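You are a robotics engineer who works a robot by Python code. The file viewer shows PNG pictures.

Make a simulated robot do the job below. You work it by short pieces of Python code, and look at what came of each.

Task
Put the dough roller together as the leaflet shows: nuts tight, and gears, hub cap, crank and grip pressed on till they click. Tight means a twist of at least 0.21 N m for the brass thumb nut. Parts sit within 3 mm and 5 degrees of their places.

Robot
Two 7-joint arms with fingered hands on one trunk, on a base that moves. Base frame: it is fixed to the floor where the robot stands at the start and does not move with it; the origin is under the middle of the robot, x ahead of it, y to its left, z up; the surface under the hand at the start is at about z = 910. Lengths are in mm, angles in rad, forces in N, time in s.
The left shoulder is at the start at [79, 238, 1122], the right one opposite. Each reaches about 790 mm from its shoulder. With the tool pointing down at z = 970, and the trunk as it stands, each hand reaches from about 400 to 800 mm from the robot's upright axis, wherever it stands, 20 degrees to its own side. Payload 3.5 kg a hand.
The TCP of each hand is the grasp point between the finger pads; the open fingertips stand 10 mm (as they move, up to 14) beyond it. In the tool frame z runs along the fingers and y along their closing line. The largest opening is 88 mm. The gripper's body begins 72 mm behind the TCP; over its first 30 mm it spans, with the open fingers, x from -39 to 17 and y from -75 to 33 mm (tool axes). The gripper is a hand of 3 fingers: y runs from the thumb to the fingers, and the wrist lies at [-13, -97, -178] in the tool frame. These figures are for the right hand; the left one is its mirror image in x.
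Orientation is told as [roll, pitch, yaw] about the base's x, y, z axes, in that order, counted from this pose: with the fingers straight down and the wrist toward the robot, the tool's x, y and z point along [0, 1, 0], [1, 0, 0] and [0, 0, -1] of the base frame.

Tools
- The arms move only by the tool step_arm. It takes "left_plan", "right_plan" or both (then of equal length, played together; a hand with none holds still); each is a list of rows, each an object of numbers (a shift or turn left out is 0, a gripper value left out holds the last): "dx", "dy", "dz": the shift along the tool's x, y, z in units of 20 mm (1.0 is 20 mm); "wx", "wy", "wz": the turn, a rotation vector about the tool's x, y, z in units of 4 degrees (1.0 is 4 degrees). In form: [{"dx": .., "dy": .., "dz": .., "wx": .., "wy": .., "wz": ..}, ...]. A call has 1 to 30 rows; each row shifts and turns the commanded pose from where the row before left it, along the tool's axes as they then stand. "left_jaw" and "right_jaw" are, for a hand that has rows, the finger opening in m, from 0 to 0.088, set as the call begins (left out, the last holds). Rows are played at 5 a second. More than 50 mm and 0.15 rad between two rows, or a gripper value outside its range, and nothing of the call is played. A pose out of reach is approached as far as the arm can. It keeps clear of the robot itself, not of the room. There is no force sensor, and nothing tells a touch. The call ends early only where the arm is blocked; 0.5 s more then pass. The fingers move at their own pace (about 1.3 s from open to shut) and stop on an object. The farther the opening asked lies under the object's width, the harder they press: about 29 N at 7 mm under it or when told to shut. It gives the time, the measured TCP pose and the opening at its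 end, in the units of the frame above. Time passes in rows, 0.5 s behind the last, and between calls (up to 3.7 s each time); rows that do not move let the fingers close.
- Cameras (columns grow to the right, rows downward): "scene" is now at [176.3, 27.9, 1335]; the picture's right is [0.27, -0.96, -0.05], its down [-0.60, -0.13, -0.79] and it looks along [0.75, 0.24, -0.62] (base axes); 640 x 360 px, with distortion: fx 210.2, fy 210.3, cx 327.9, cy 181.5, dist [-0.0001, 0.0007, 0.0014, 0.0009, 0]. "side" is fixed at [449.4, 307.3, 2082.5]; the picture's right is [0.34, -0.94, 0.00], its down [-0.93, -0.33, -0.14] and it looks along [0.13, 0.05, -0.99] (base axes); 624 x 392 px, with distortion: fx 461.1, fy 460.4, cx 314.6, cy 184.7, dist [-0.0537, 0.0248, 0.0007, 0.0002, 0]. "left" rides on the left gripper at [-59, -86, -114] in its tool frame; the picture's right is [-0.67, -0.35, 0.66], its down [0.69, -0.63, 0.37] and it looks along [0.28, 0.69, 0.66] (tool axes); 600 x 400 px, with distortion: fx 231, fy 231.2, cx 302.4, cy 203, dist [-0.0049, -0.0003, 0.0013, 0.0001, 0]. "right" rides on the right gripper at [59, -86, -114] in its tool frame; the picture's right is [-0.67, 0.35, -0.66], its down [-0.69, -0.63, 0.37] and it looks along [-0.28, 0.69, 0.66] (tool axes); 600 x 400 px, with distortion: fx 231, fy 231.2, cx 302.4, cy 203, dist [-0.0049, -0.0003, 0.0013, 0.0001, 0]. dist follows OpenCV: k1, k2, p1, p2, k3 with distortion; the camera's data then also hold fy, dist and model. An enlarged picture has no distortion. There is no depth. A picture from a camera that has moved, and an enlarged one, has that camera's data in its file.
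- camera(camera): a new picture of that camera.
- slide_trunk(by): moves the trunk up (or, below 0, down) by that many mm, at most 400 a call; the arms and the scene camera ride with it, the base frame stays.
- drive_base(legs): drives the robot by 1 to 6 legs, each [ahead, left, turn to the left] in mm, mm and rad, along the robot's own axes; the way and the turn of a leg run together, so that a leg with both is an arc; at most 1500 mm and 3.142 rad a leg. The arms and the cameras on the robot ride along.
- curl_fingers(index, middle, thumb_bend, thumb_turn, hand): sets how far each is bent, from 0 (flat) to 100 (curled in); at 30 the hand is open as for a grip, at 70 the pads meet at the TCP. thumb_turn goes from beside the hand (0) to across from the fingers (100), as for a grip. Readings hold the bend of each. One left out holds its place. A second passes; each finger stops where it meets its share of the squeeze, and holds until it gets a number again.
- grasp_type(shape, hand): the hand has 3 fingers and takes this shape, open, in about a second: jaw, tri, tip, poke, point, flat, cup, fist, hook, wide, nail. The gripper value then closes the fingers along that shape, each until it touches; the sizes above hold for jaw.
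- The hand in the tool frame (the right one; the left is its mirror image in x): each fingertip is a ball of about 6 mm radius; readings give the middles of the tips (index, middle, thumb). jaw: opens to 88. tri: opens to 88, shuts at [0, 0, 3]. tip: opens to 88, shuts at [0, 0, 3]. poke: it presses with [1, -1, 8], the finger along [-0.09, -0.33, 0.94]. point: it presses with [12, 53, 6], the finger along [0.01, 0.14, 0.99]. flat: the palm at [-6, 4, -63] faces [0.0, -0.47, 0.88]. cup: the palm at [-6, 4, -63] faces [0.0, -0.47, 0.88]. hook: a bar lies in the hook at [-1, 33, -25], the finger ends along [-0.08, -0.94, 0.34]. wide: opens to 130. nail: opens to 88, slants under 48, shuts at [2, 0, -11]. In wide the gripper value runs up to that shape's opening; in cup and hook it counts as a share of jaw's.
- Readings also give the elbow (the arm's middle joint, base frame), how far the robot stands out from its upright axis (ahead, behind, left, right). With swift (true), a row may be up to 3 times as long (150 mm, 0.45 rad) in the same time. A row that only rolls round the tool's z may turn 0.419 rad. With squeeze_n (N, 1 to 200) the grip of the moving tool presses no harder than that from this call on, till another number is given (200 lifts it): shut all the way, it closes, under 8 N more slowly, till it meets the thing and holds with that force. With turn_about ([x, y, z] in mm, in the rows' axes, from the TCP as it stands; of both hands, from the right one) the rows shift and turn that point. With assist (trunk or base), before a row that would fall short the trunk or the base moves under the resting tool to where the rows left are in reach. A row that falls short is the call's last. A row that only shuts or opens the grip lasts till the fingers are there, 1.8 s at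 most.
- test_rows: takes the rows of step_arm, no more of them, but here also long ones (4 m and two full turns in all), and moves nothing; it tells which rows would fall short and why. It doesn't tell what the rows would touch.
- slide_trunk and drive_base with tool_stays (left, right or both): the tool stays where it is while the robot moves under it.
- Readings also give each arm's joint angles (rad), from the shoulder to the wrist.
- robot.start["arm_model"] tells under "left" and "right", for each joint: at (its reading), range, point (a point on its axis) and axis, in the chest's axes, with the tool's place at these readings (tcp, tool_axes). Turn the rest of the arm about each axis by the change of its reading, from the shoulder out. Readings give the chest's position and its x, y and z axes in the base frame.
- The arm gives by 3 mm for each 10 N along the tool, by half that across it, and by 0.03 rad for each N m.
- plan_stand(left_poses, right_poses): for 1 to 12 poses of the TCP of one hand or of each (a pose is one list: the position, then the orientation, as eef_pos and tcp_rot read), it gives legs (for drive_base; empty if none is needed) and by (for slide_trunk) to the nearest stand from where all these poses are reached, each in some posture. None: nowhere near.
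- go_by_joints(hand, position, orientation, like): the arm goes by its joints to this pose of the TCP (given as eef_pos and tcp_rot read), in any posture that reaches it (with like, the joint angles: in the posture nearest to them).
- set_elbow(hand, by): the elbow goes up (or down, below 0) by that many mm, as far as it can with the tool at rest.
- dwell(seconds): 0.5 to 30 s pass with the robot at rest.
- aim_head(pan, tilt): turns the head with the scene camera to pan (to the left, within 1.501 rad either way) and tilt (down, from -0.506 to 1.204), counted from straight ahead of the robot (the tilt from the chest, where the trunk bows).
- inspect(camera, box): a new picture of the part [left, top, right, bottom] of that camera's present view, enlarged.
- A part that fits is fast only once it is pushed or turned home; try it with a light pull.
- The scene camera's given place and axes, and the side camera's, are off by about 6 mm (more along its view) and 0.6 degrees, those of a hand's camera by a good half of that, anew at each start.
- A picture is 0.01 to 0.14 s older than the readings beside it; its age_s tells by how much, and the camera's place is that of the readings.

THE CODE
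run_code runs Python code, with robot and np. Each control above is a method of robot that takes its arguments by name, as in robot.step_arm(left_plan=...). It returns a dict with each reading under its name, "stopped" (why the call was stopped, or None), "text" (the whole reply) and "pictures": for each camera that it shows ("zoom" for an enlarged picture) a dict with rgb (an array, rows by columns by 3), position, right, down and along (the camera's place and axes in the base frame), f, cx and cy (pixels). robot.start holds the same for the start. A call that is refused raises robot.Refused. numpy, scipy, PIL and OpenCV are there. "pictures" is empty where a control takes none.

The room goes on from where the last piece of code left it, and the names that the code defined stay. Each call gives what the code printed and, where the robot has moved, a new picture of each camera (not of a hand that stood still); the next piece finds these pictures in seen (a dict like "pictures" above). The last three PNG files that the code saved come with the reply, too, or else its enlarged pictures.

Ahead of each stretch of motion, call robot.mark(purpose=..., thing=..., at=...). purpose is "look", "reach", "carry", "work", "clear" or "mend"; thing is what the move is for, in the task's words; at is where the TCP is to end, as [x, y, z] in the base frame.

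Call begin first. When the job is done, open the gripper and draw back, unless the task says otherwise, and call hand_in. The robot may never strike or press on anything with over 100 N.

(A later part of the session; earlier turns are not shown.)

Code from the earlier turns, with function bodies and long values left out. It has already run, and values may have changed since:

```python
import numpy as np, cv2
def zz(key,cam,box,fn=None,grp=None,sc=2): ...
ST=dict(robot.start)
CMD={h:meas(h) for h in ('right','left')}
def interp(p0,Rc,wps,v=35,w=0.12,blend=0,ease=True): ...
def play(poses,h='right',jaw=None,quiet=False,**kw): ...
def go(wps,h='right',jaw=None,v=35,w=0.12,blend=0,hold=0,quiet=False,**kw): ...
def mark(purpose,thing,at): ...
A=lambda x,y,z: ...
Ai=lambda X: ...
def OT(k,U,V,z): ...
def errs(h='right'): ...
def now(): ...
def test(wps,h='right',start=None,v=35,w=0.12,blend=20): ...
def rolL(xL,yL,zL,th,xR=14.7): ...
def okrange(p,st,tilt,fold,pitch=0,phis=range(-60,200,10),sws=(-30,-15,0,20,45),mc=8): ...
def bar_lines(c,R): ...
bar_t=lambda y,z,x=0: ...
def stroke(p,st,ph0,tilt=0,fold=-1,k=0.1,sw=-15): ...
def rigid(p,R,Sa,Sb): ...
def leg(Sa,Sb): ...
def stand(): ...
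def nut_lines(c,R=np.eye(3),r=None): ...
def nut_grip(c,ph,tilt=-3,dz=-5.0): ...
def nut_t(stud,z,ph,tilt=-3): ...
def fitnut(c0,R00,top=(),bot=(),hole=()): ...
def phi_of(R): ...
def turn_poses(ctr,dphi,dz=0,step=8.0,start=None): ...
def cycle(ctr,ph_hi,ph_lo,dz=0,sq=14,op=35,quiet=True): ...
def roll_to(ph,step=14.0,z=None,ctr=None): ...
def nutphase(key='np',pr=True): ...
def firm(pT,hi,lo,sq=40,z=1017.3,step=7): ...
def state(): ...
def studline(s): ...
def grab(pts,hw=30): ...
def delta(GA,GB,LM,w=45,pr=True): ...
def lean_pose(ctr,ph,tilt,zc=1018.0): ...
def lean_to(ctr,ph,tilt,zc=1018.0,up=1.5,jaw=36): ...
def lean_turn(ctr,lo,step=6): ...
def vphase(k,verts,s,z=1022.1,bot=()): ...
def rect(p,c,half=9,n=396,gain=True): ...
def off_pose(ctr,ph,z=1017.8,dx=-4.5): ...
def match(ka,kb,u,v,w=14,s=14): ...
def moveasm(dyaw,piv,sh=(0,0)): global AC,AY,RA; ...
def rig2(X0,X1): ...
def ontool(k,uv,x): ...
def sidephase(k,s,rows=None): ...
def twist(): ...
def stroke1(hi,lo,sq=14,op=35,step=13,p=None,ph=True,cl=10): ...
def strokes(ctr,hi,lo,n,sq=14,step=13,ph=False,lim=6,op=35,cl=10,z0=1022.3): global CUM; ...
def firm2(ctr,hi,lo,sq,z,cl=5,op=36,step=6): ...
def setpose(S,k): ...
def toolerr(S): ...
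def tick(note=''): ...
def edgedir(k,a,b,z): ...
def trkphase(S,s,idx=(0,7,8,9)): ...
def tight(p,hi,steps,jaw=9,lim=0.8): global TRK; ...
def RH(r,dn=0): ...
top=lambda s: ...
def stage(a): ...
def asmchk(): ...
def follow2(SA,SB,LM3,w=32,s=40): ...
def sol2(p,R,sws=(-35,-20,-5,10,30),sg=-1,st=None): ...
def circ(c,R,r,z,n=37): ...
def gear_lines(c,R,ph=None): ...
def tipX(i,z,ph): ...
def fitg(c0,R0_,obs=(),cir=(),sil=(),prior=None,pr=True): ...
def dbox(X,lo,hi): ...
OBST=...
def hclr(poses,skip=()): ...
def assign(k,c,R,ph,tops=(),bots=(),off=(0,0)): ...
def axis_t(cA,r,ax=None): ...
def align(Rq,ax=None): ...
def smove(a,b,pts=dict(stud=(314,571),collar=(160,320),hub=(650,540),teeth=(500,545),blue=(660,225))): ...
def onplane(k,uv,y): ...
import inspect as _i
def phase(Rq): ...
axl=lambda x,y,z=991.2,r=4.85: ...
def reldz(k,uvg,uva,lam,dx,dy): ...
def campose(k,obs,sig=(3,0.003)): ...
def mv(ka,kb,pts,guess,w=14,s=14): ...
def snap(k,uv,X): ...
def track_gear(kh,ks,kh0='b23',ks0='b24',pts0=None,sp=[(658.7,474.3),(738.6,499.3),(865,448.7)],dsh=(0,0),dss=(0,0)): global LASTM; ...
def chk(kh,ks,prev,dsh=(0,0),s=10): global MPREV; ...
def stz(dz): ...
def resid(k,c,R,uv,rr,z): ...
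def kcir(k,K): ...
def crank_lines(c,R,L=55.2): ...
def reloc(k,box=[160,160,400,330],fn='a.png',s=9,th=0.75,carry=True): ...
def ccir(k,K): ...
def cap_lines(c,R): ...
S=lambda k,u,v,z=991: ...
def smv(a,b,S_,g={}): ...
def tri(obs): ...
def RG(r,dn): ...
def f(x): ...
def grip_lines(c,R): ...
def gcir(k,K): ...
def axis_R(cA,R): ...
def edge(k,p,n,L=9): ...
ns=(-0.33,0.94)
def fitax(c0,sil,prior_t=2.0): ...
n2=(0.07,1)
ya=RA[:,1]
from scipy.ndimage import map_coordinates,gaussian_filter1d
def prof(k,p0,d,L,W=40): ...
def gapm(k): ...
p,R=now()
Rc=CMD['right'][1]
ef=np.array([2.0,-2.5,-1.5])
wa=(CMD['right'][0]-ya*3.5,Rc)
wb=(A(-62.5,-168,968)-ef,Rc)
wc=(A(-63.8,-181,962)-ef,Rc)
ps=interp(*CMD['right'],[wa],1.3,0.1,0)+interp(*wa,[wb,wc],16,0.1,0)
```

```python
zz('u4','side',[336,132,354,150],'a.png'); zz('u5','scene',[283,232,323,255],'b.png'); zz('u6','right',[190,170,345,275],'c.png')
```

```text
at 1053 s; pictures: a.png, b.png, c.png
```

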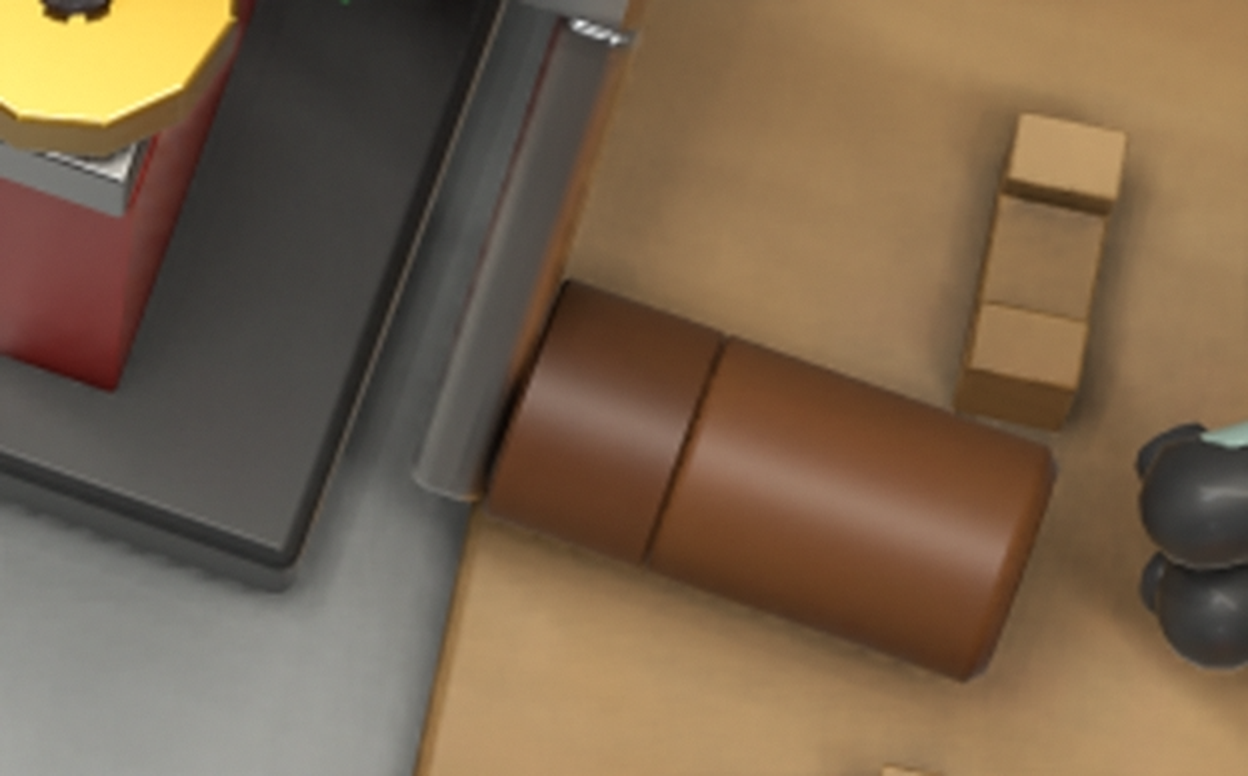

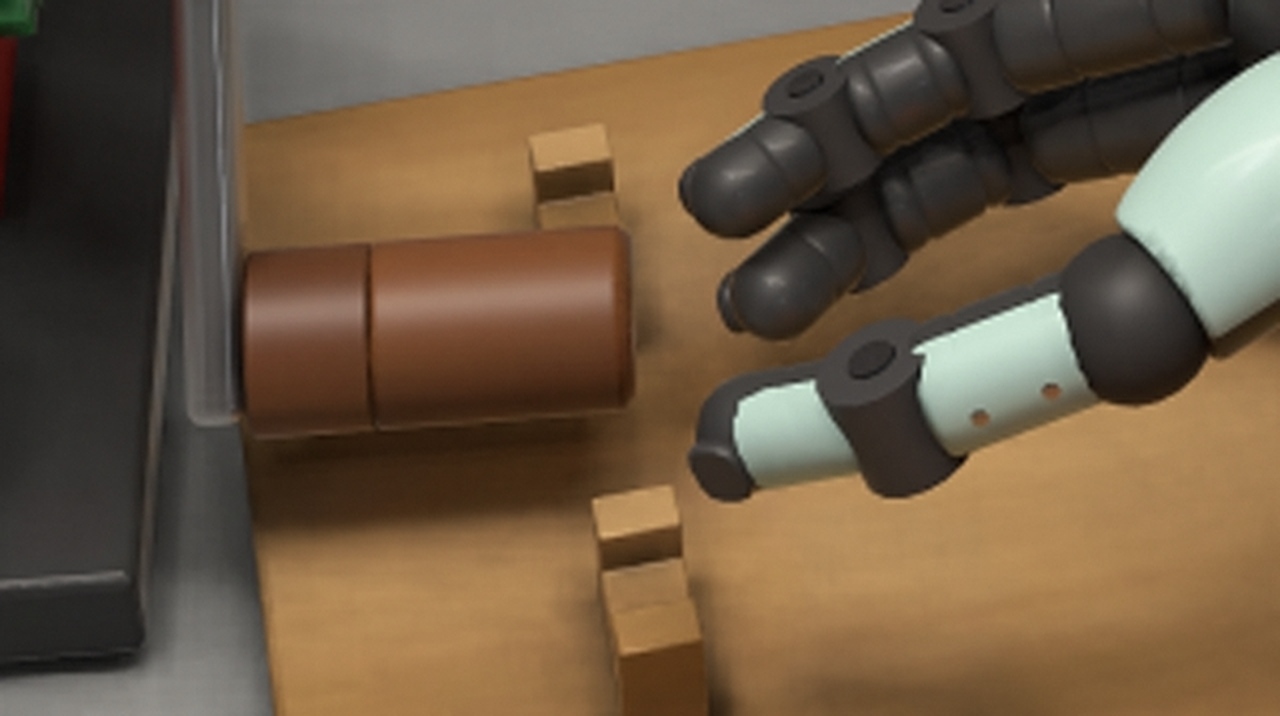

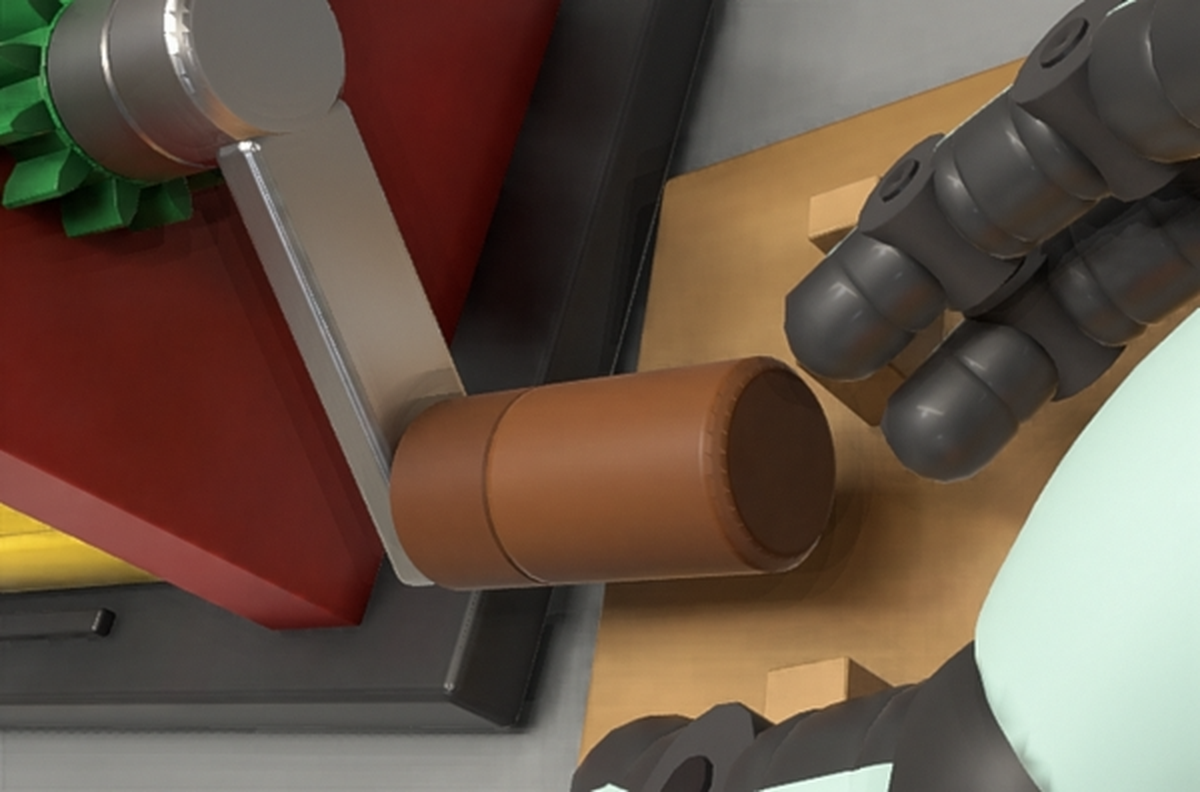

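```python
grS4=[('u4',edge('u4',p,ns),10.9) for p in [(590,287),(700,326),(750,343),(930,406),(510,520),(620,557),(680,579),(930,668)]]+[('u5',edge('u5',p,n2,6),10.9) for p in [(265,250),(350,245),(400,241),(510,233),(275,437),(360,430),(400,426),(590,410)]]
xg=fitax(A(-48,-164,947),grS4,4)
print(Ai(OT('u4',1018,578,947)), np.degrees(np.arctan2(991-xg[1],-14.7-xg[0])), np.hypot(991-xg[1],-14.7-xg[0]))
# fingertips as seen
for n,a,b in (('index',(1210,500),(730,187)),('middle',(1220,610),(782,288))):
    X=tri([('u4',np.array(a,float)),('u5',np.array(b,float))]); print(n,X)
p,R=now(); print([Ai(p+R@np.array(t)) for t in ST['right_fingertips']])
```

```text
x,z [-47.99, 946.73] slopes [-0.55, 1.49] dr [-0.08, 0.03] sd [0.11, 0.24, 0.21, 0.46] res [-1.  0.  0.  0. -1.  0.  0.  0.  1.  1.  1. -3.  0. -0.  2. -2. -0.  0.]
[ -48.8 -164.9  947. ] 53.05654925730732 55.385991104007296
index (array([755.8, 183.2, 958. ]), [[-3.0, -1.0], [2.0, -0.0]])
middle (array([749.2, 179.1, 946.2]), [[5.0, 1.0], [-4.0, 1.0]])
[array([ -40. , -177.2,  957.5]), array([ -44.4, -181.9,  945.5]), array([ -88.5, -178.9,  969.6])]
at 1053 s; pictures: none, as the robot has not moved
```

```python
print(Ai(np.array([755.8,183.2,958.])),Ai(np.array([749.2,179.1,946.2])))
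e=errs()[0]
wd=(A(-49.3,-179,945.6)-e,Rc)
hclr([(wd[0]+e,Rc),(wd[0]+e+ya*8,Rc)],skip=('karm',))
mark('work','grip',wd[0]+ya*14)
go([wd],v=8,hold=2,jaw=0,squeeze_n=20)
zz('u7','side',[336,132,354,150],'a.png'); zz('u8','scene',[283,232,323,255],'b.png'); zz('u9','right',[190,170,345,275],'c.png')
```

```text
[ -39.4 -177.8  958. ] [ -45.4 -182.8  946.2]
{'board': 2, 'table': 12, 'hopper': 34, 'crad': 21, 'crad2': 19, 'crad1': 19, 'asm': 90, 'plate': 79, 'wall': 132}
t=1054.5 right cmd [745.  186.3 946.5] err [ 4.2  0.3 -0. ] [-0.24, -0.22, 0.18] eeferr [ 2.2 -1.1 -0.9] w 0.0 elb [ 382.  -63. 1097.] q [0.04, 0.7, 0.03, 1.25, 1.85, -0.6, 0.7]
at 1054 s; pictures: scene, right, side, a.png, b.png, c.png
```

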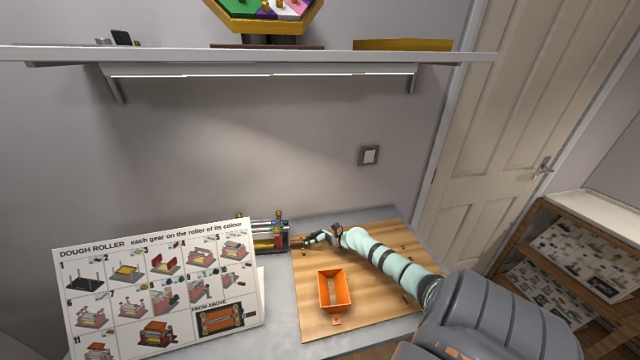

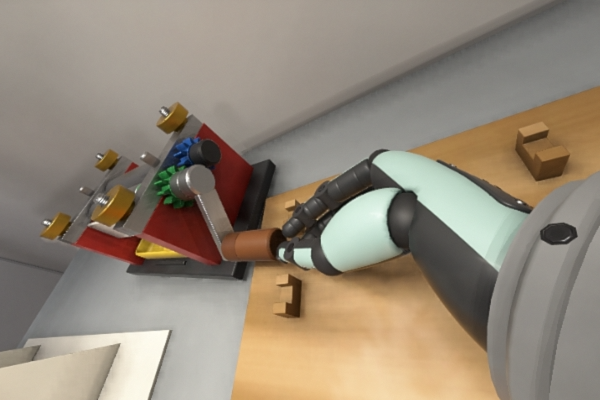

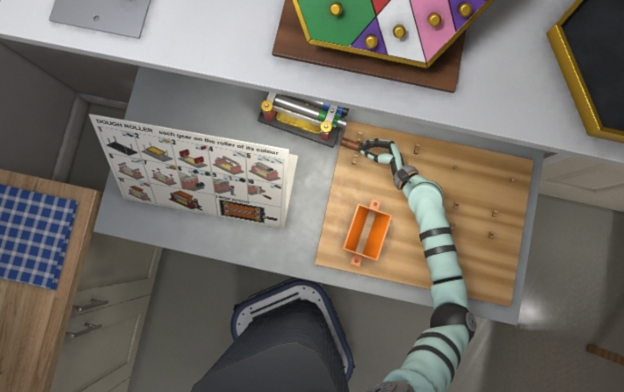

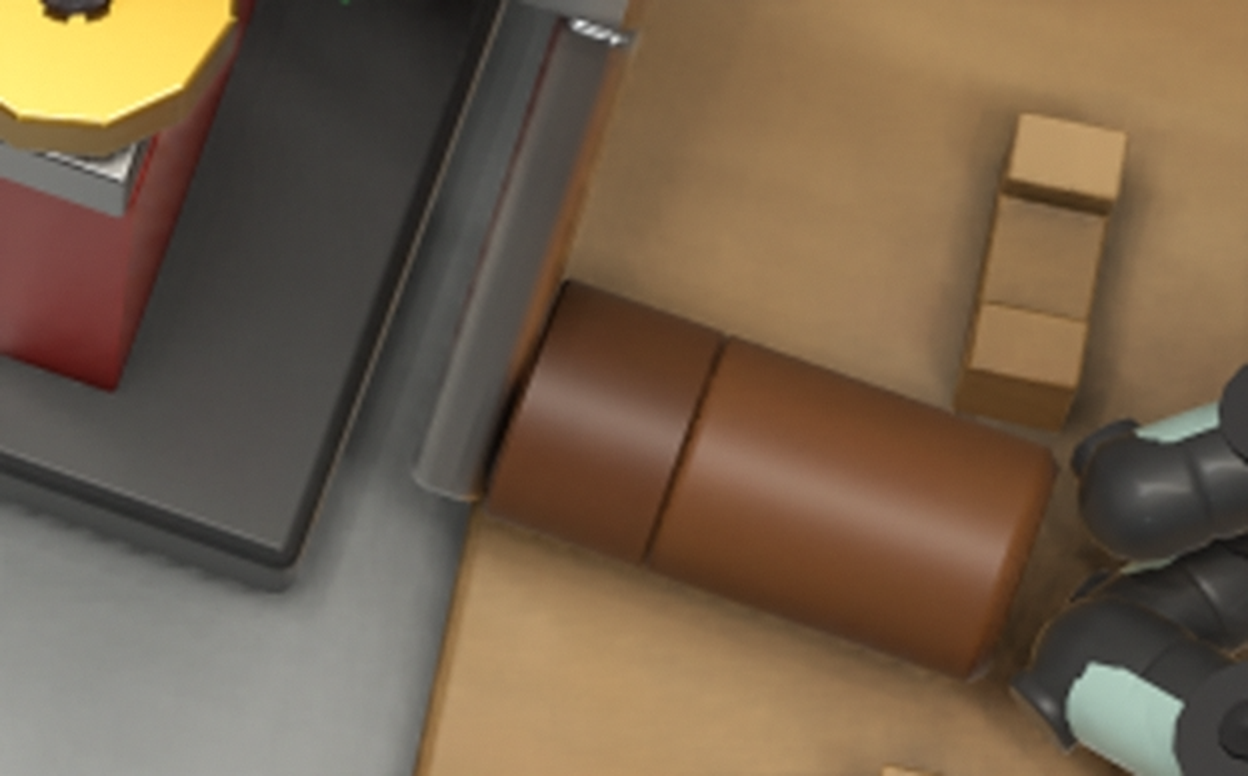

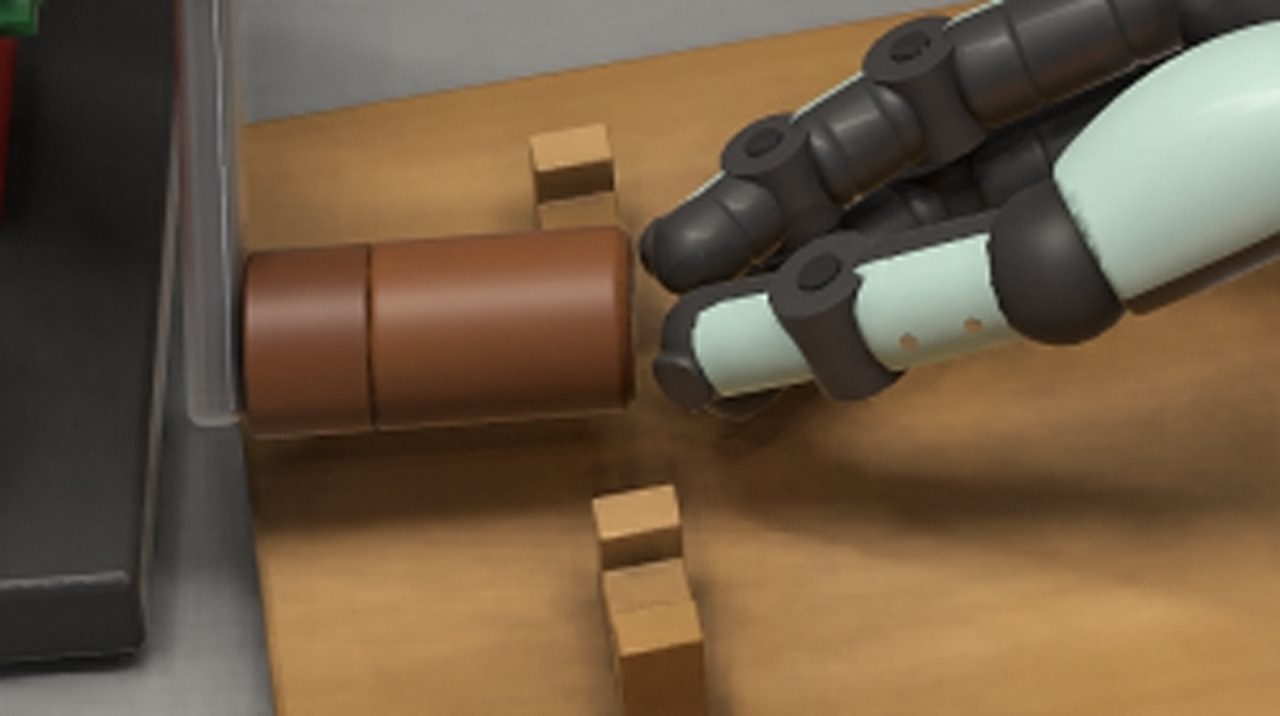

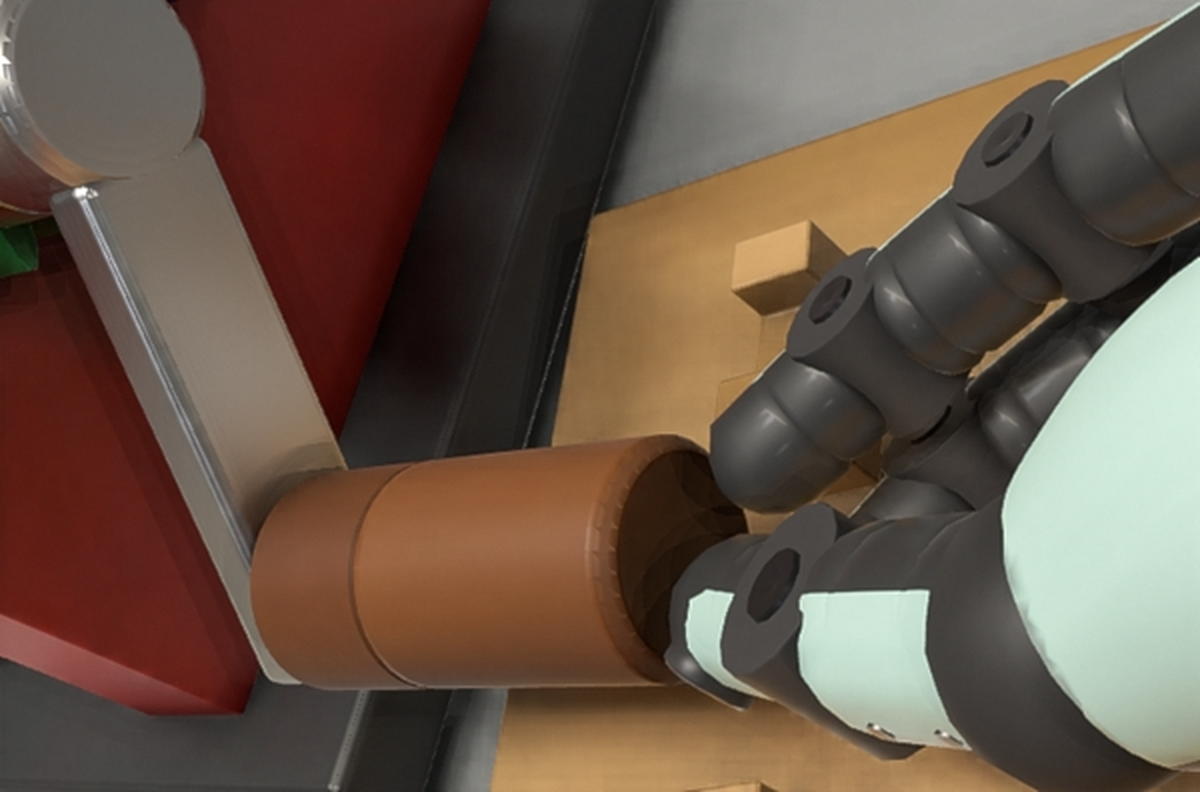

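```python
xa=RA[:,0]
P0=CMD['right'][0]-xa*2.8+np.array([0,0,0.5])
go([(P0,Rc),(P0+ya*4,Rc)],v=5,hold=1)
zz('v1','side',[336,132,354,150],'a.png'); zz('v2','scene',[283,232,323,255],'b.png'); zz('v3','right',[190,170,345,275],'c.png')
```

```text
t=1055.6 right cmd [742.8 190.7 947. ] err [ 3.4 -2.3 -1.9] [-0.24, -0.21, 0.15] eeferr [ 0.4 -3.6 -1.2] w 0.0 elb [ 381.  -64. 1095.] q [0.04, 0.7, 0.02, 1.26, 1.83, -0.59, 0.71]
at 1058 s; pictures: scene, right, side, a.png, b.png, c.png
```

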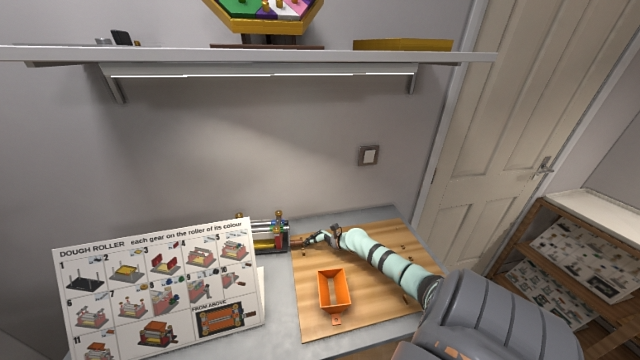

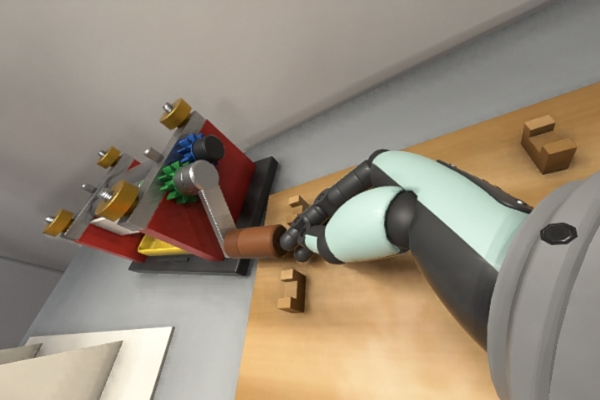

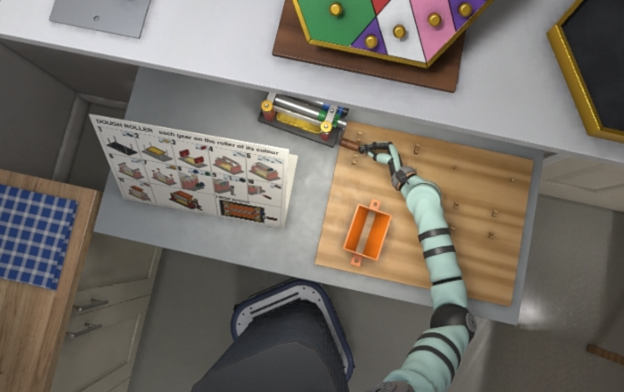

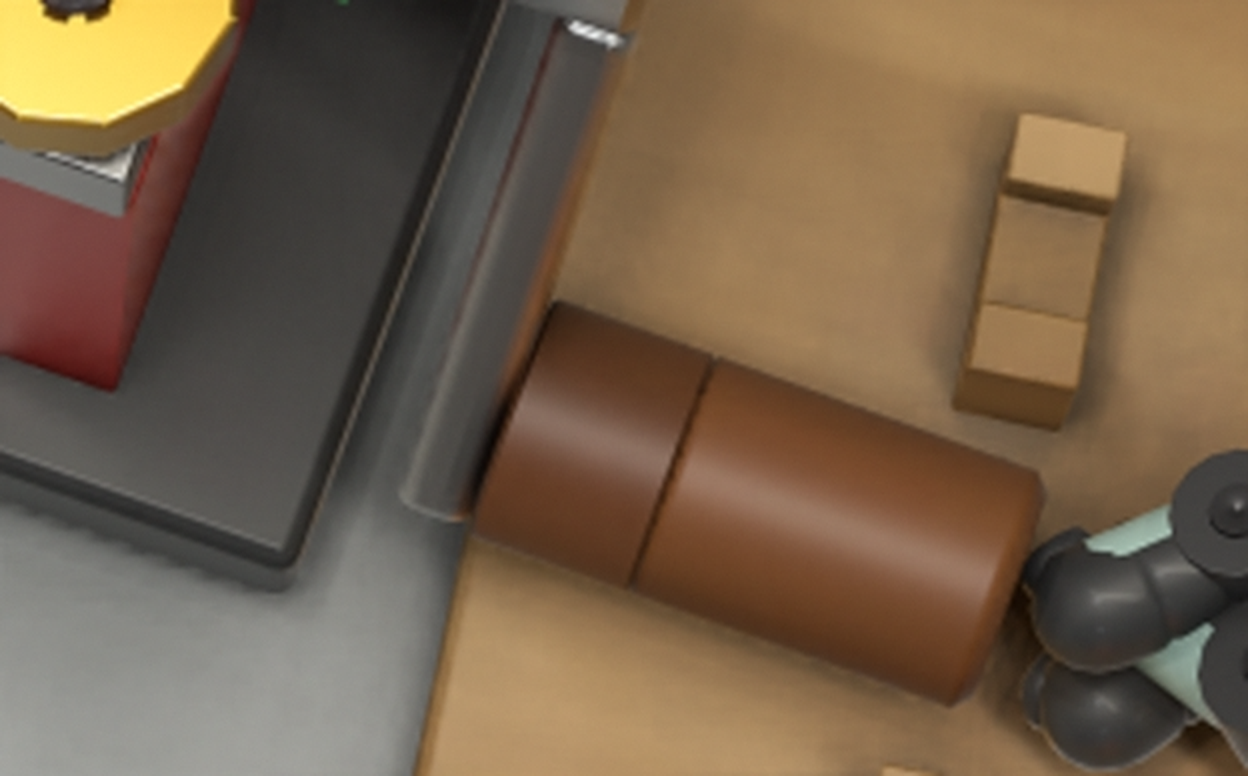

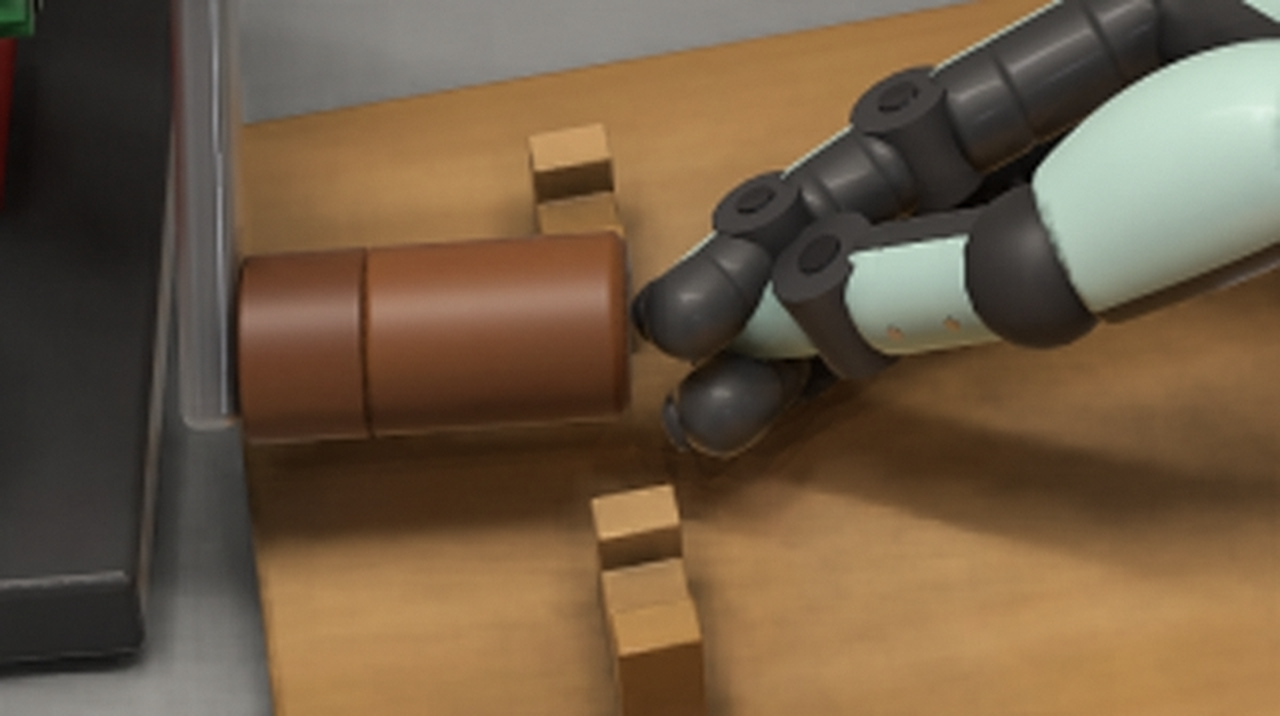

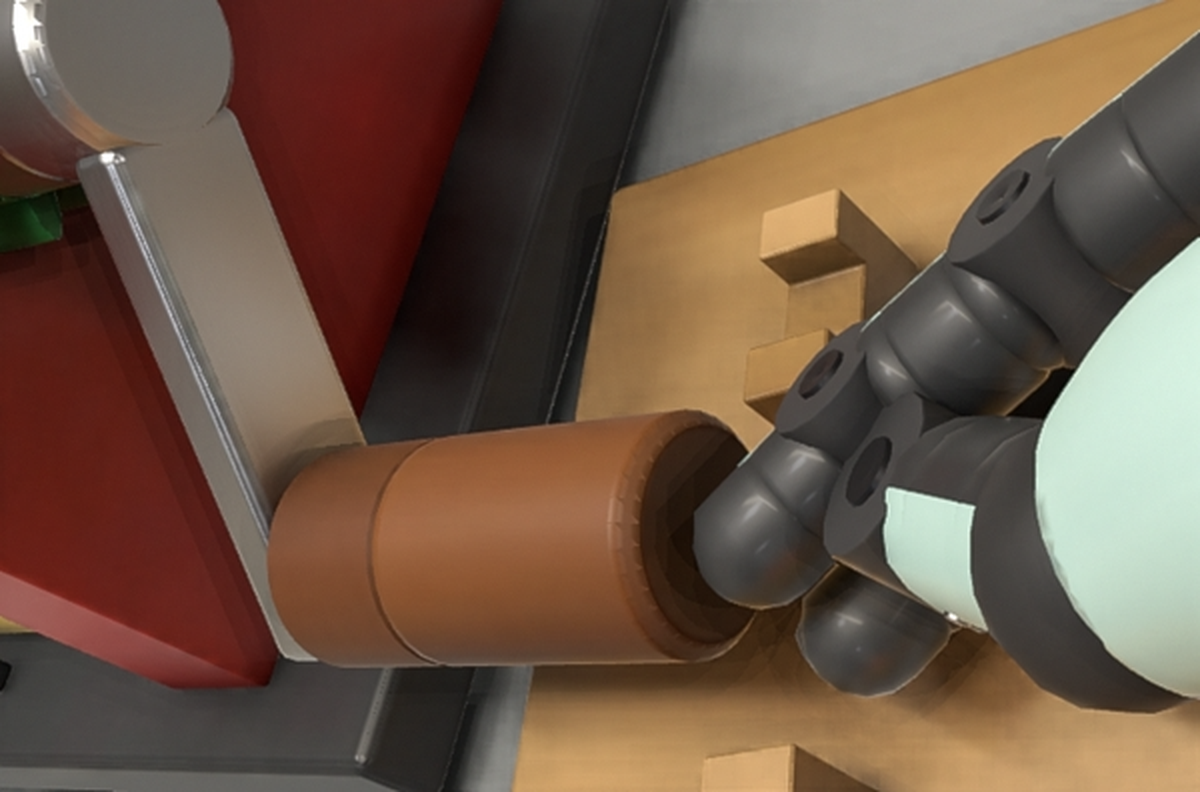

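```python
P1=CMD['right'][0].copy()
go([(P1+ya*10,Rc)],v=5,hold=1)
zz('v4','side',[336,132,354,150],'a.png'); zz('v5','scene',[283,232,323,255],'b.png'); zz('v6','right',[190,170,345,275],'c.png')
def gap2(k,p0=(372,378)):
    ts,p=prof(k,p0,(0.945,0.327),420,50); g=gaussian_filter1d(p,4)
    j=np.argmin(np.where(ts>230,g-gaussian_filter1d(p,40),99)); gro=ts[j]
    dg=np.gradient(g); m=(ts>gro-200)&(ts<gro-160); e1=ts[np.argmin(np.where(m,dg,99))]
    m=(ts>gro-180)&(ts<gro-150); e2=ts[np.argmax(np.where(m,dg,-99))]
    m=(ts>gro-265)&(ts<gro-225); e0=ts[np.argmax(np.where(m,np.abs(dg),-99))]
    print(k,'groove',gro,'arm back',gro-e0,'arm face',gro-e1,'grip face',gro-e2,'min',g[(ts>gro-200)&(ts<gro-160)].min().round(0))
for k in ('u4','v1','v4'): gap2(k)
```

```text
t=1060.9 right cmd [744.1 200.6 947. ] err [ 3.4 -6.7 -1.9] [-0.06, -0.15, 0.15] eeferr [-0.2 -8.8 -2.3] w 0.0 elb [ 384.  -64. 1097.] q [0.04, 0.7, 0.01, 1.27, 1.81, -0.57, 0.73] 
u4 groove 317.25 arm back 247.25 arm face 184.0 grip face 167.5 min 15.0
v1 groove 313.0 arm back 248.25 arm face 183.25 grip face 167.75 min 18.0
v4 groove 304.25 arm back 249.0 arm face 183.0 grip face 167.75 min 25.0
at 1061 s; pictures: scene, right, side, a.png, b.png, c.png
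```

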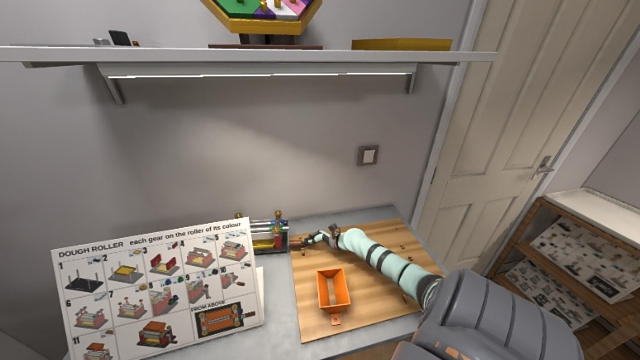

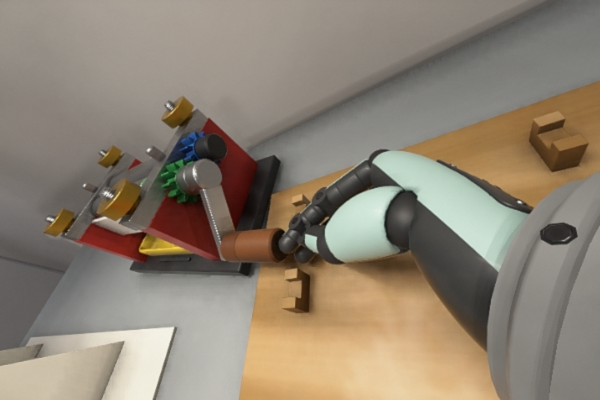

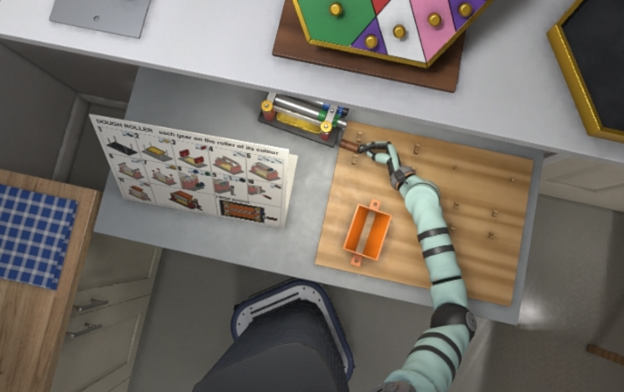

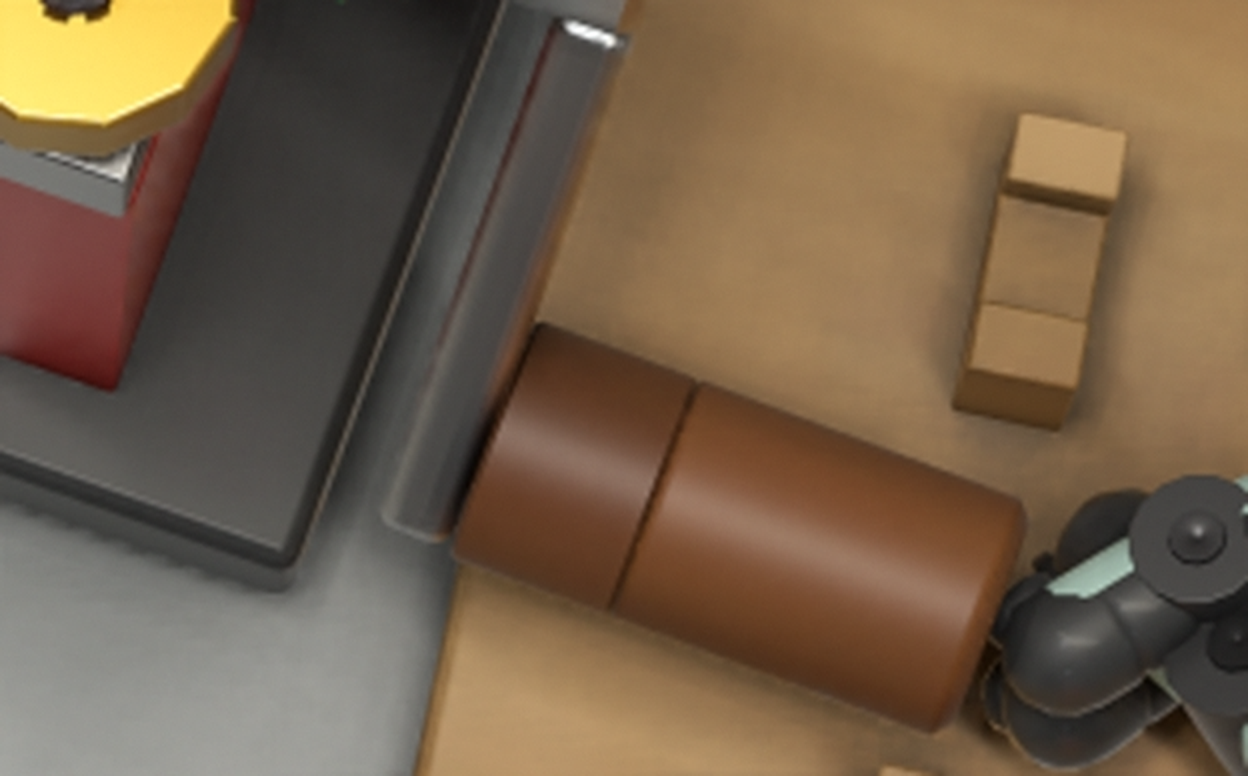

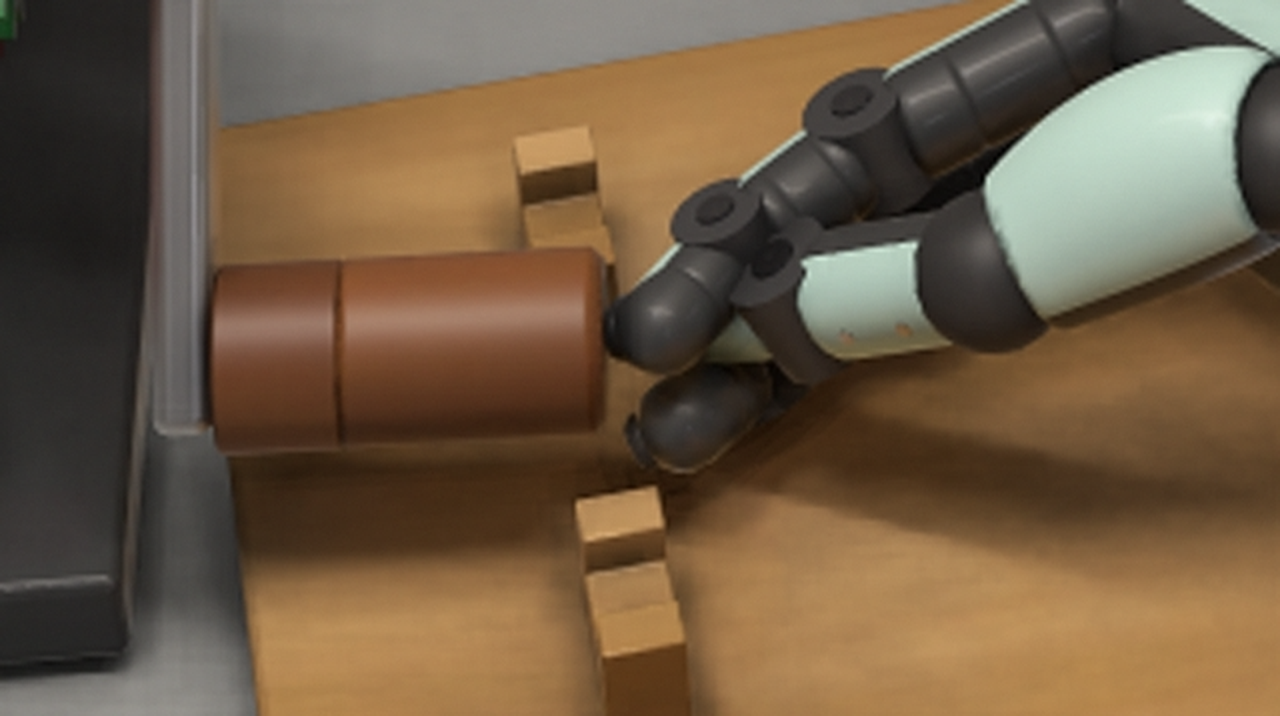

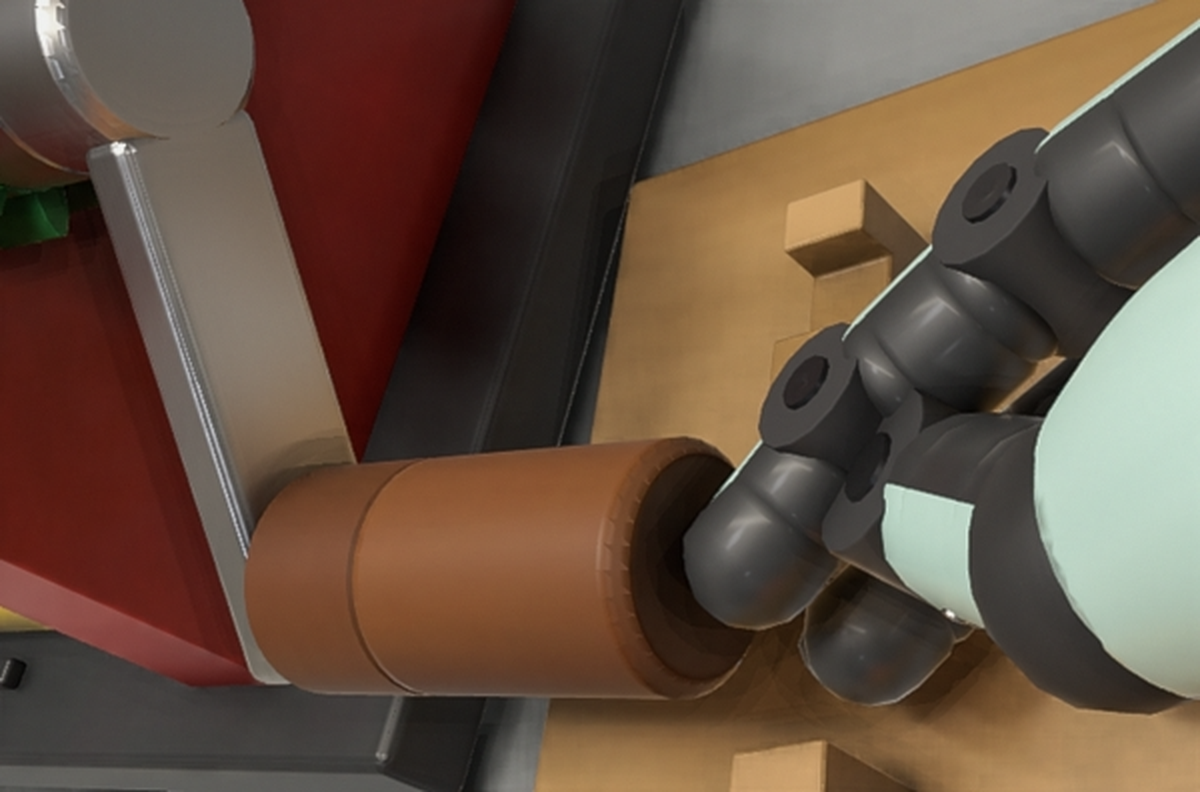

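```python
go([(P1+ya*15,Rc)],v=5,hold=1)
zz('v7','side',[336,132,354,150],'a.png'); zz('v8','scene',[283,232,323,255],'b.png'); zz('v9','right',[190,170,345,275],'c.png')
gap2('v7')
```

```text
t=1061.8 right cmd [744.8 205.5 947. ] err [  1.4 -10.3  -1.5] [-0.05, -0.09, 0.16] eeferr [ -0.5 -10.9  -1.6] w 0.0 elb [ 382.  -61. 1095.] q [0.05, 0.7, 0.0, 1.27, 1.8, -0.56, 0.74] 
v7 groove 297.0 arm back 249.25 arm face 182.75 grip face 167.75 min 30.0
at 1062 s; pictures: scene, side, a.png, b.png, c.png
```

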